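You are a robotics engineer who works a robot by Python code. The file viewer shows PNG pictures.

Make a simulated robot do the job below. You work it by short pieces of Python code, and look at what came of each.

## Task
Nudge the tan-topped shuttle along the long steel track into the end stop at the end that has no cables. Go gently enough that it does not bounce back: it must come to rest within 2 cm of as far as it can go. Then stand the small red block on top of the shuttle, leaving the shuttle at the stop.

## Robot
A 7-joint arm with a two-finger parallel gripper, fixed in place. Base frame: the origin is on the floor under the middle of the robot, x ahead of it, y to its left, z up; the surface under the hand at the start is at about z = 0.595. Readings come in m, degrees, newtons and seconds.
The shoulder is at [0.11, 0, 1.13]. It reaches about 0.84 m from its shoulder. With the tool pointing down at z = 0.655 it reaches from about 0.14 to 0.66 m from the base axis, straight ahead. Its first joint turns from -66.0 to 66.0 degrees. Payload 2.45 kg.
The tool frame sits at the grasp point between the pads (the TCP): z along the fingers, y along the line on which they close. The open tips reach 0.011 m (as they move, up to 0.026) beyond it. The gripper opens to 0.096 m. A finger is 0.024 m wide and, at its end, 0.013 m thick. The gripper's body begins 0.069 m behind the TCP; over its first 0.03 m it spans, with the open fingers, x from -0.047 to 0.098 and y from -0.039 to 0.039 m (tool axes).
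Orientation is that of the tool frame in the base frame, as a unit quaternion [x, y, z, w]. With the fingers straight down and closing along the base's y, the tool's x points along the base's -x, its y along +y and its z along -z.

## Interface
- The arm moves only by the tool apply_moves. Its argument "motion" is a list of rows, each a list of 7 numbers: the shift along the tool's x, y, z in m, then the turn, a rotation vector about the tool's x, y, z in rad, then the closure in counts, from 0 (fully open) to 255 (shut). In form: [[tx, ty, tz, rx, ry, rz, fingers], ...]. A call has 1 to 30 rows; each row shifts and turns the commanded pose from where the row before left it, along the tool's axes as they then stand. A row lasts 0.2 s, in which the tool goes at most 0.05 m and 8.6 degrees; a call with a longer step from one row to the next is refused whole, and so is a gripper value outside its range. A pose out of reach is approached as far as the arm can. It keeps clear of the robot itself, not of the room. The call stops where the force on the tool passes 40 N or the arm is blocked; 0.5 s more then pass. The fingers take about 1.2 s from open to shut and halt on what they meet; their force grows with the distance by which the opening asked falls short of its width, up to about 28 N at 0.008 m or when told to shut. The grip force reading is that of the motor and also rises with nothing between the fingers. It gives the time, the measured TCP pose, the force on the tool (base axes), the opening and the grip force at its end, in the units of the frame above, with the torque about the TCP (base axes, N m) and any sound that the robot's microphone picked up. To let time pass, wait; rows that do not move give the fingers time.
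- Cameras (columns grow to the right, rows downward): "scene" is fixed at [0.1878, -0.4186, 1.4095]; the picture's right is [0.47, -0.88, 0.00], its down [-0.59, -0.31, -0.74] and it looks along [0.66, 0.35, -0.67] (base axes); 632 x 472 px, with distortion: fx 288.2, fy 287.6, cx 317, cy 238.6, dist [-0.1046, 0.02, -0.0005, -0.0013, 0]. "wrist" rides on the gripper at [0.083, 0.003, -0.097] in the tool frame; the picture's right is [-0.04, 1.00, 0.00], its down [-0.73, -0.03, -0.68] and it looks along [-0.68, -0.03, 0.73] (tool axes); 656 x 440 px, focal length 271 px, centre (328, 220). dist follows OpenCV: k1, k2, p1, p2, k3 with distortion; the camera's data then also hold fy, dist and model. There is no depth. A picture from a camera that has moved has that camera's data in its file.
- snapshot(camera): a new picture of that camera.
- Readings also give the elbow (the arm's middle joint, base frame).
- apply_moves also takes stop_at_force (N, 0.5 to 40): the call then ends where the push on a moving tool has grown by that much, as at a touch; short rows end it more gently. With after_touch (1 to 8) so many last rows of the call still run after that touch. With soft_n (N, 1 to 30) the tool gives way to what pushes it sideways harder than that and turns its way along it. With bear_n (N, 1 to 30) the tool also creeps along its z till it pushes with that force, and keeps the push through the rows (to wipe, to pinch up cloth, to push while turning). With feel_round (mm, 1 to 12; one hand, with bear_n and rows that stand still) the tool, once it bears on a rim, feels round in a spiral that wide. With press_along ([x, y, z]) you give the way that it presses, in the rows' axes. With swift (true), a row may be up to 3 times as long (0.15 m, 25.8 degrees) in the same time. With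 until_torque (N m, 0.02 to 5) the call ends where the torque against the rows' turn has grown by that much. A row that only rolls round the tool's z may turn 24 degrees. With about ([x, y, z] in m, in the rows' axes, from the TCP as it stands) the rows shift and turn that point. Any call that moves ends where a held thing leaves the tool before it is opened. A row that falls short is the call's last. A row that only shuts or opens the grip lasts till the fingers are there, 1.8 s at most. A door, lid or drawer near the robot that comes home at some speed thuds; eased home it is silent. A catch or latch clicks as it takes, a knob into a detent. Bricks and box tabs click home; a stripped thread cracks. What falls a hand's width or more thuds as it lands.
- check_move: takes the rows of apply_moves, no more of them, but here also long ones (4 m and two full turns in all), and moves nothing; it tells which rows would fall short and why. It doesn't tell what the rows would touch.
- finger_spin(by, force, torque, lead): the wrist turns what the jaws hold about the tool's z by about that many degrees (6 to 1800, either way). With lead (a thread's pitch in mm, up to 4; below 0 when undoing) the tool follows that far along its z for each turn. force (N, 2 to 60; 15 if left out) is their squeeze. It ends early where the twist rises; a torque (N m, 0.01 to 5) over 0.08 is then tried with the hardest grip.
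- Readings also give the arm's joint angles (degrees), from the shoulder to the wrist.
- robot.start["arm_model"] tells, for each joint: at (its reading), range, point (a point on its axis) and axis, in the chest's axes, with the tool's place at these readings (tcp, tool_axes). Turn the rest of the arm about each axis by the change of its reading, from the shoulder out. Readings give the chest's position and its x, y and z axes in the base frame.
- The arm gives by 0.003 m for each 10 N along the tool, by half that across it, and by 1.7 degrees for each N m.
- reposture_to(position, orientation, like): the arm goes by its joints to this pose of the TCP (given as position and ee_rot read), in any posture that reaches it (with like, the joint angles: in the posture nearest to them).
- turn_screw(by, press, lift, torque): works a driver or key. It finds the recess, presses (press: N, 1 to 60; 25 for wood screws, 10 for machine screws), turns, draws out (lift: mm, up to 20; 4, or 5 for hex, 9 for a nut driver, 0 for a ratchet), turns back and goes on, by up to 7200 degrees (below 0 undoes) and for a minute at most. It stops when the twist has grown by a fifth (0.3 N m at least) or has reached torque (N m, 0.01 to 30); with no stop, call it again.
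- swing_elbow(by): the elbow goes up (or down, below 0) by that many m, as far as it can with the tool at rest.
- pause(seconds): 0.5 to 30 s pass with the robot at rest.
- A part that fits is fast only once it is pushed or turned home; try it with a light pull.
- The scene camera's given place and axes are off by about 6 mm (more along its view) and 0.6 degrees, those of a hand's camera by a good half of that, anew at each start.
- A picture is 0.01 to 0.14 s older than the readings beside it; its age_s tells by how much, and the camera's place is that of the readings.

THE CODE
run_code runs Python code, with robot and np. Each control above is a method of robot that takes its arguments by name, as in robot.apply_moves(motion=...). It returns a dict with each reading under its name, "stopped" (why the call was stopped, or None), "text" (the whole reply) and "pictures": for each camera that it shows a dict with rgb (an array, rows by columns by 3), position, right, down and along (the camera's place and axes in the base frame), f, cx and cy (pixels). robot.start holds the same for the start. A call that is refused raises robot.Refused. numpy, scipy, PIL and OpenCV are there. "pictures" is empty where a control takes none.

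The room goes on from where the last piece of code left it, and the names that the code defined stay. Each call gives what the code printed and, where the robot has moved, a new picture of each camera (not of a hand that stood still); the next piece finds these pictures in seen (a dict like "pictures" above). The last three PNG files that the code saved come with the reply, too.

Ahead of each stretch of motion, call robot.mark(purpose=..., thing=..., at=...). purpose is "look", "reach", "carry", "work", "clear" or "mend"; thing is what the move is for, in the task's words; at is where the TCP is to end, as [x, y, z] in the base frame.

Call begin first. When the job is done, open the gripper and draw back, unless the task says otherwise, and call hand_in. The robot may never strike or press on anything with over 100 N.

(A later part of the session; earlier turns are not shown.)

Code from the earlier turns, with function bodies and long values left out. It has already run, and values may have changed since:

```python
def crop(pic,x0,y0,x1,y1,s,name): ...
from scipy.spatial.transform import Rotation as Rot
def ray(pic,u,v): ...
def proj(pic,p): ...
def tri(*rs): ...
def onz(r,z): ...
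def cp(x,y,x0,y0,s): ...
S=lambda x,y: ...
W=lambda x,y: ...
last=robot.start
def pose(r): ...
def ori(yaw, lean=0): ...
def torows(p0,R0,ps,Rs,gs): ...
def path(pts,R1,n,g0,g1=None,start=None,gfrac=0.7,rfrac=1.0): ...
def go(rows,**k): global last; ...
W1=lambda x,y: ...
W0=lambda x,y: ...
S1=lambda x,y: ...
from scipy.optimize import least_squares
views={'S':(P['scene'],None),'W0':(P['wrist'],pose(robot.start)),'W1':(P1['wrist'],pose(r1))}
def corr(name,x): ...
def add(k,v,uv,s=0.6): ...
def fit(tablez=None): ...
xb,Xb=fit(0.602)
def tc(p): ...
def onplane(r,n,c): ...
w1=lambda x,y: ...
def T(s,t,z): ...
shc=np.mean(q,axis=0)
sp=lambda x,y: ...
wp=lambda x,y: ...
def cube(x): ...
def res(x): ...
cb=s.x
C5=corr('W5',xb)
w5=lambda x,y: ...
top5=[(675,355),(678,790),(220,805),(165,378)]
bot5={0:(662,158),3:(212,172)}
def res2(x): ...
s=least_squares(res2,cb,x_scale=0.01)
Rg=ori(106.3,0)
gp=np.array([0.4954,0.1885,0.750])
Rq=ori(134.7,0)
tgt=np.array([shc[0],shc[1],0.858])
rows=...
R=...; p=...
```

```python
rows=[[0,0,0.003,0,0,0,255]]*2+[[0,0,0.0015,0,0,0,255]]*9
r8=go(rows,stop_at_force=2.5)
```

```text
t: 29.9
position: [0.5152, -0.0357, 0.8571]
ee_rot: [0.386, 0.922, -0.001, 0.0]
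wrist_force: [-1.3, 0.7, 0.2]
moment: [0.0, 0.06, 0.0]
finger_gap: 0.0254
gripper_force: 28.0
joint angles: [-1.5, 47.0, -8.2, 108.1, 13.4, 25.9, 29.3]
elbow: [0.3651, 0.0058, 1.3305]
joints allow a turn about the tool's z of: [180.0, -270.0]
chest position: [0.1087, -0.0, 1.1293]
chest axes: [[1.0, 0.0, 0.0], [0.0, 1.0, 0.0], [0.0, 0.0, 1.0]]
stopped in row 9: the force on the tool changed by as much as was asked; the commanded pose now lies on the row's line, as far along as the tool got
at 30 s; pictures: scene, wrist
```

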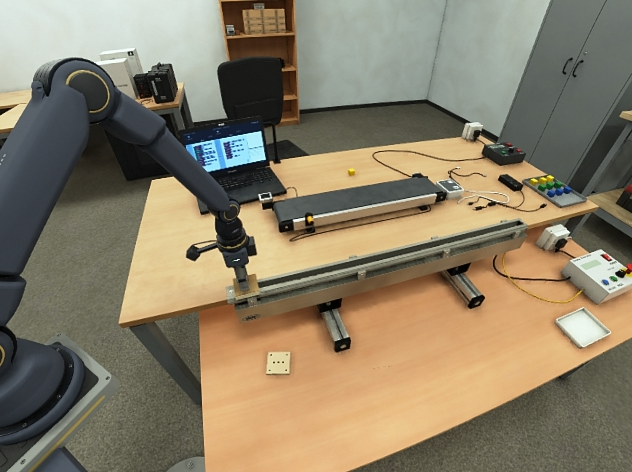

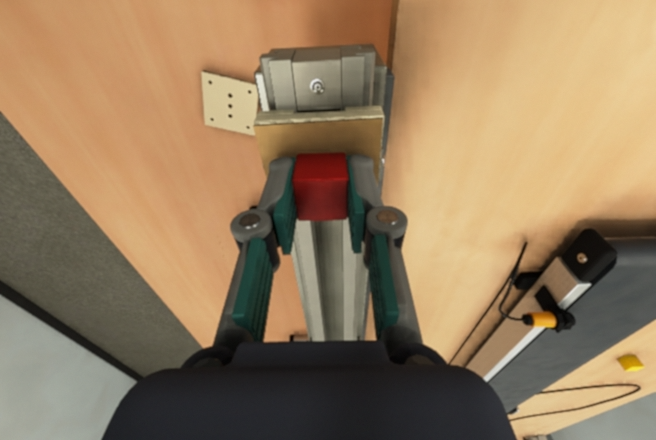

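```python
p0,R0=pose(last)
robot.mark(purpose='clear',thing='small red block',at=(p0+[0,0,0.11]).tolist())
rows=[[0,0,0,0,0,0,110]]+[[0,0,-dz,0,0,0,g] for dz,g in zip([.006,.014,.024,.028,.024,.014],[110,100,70,35,0,0])]
r9=go(rows)
```

```text
t: 32.4
position: [0.5144, -0.0357, 0.9691]
ee_rot: [0.386, 0.923, 0.003, 0.001]
wrist_force: [-0.6, 0.1, 0.2]
moment: [-0.05, -0.01, 0.01]
finger_gap: 0.0957
gripper_force: 0.1
joint angles: [-4.3, 31.5, -12.1, 108.0, 9.9, 41.4, 31.8]
elbow: [0.3001, 0.0076, 1.3894]
joints allow a turn about the tool's z of: [180.0, -260.0]
chest position: [0.1087, -0.0, 1.1293]
chest axes: [[1.0, 0.0, 0.0], [0.0, 1.0, 0.0], [0.0, 0.0, 1.0]]
at 32 s; pictures: scene, wrist
```

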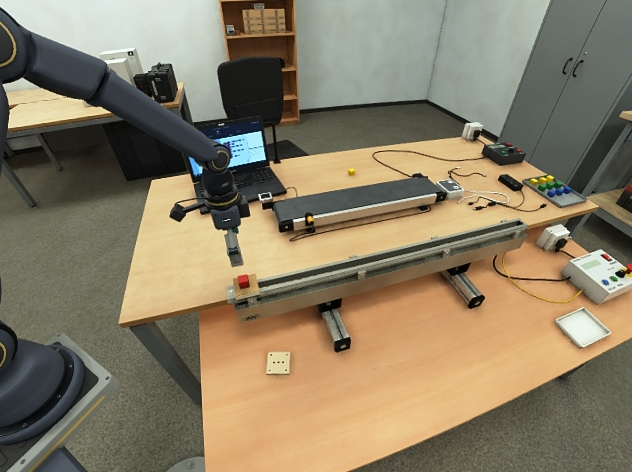

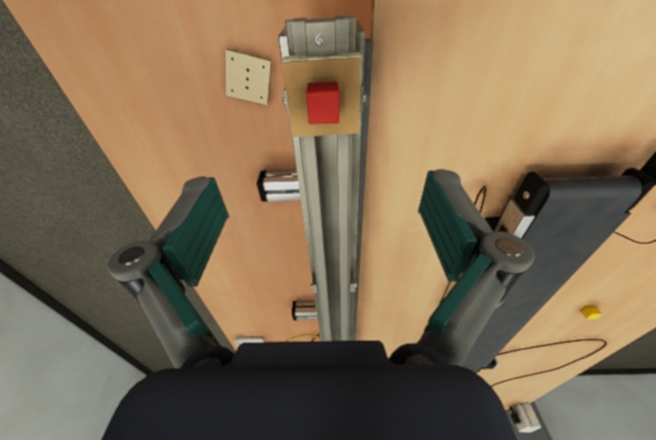

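```python
P9=dict(seen)
views['W9']=(P9['wrist'],pose(r9));C9=corr('W9',xb)
for pt in [(283,63),(361,58),(292,136),(360,133)]: print(tc(onz(ray(C9,*pt),0.8272)))
print('screw',tc(onz(ray(C9,320,39.5),0.813)))
crop(P9['wrist'],260,0,390,160,6,'a.png')
crop(P9['scene'],215,245,305,325,12,'b.png')
```

```text
[0.2443 0.0307 0.8272]
[ 0.2453 -0.0295  0.8272]
[0.1844 0.0315 0.8272]
[ 0.1847 -0.0312  0.8272]
screw [0.2562 0.0016 0.813 ]
at 32 s; pictures: a.png, b.png
```

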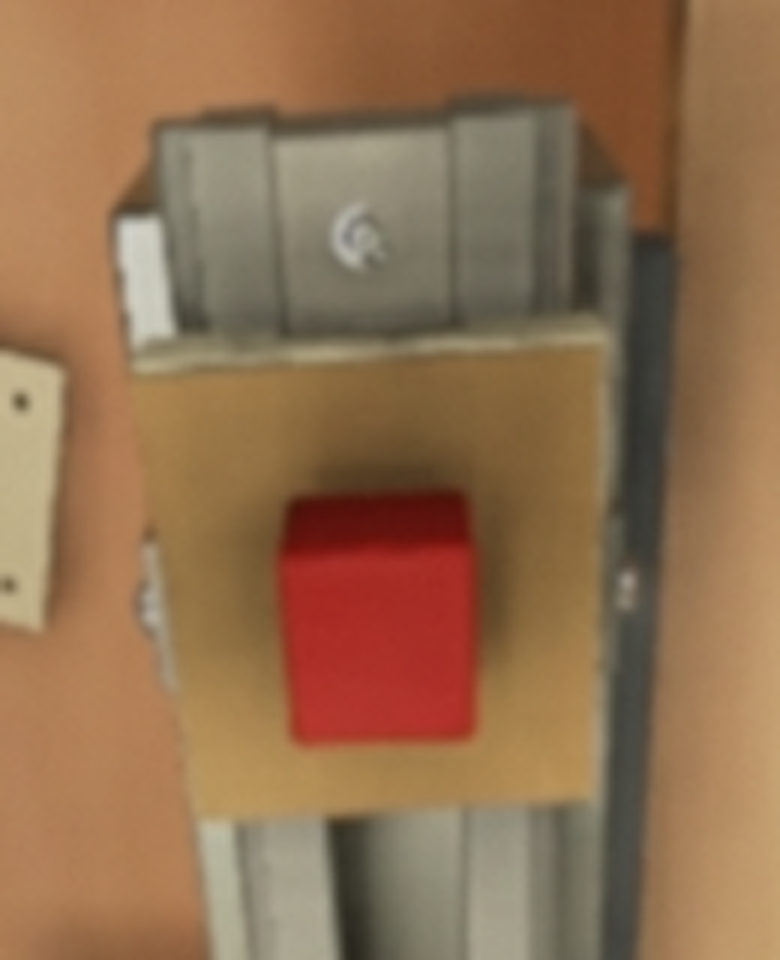

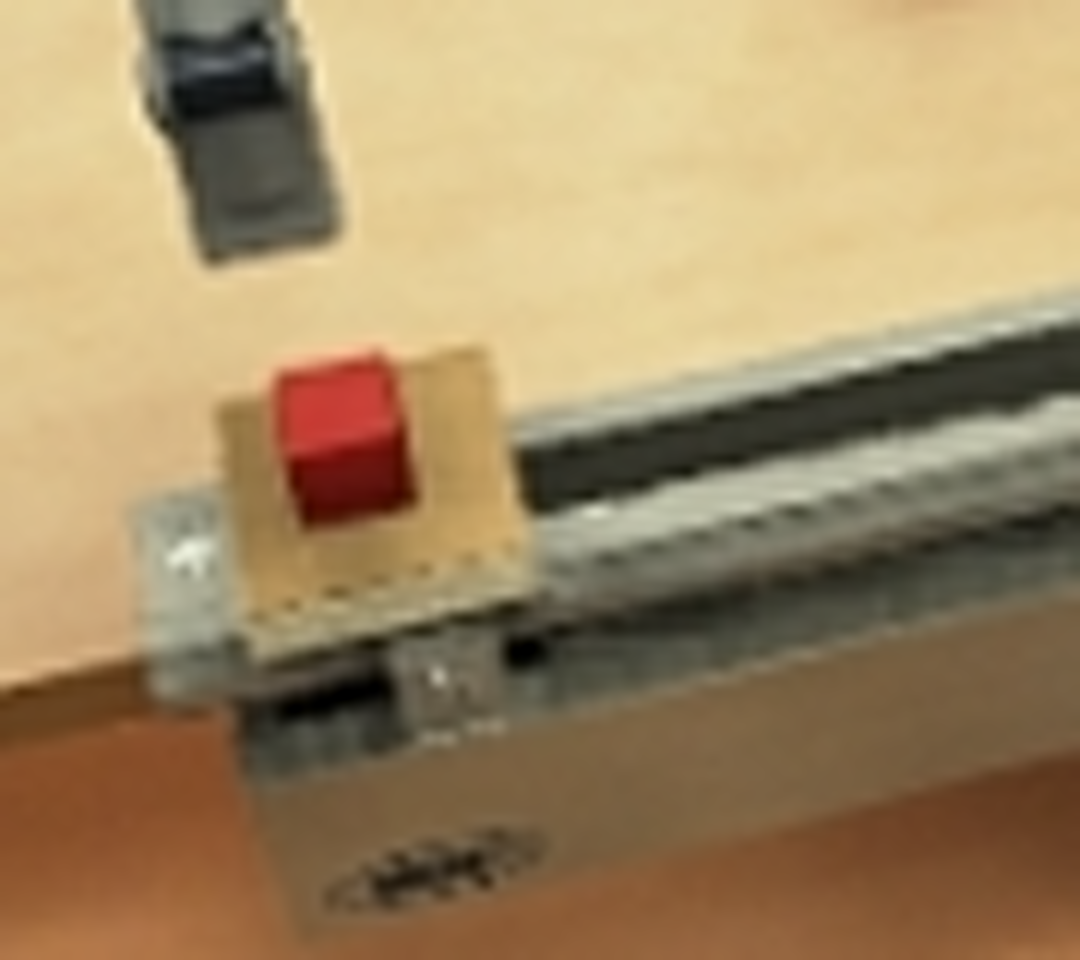

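Request:
hand_in()

```text
Handed in.
```

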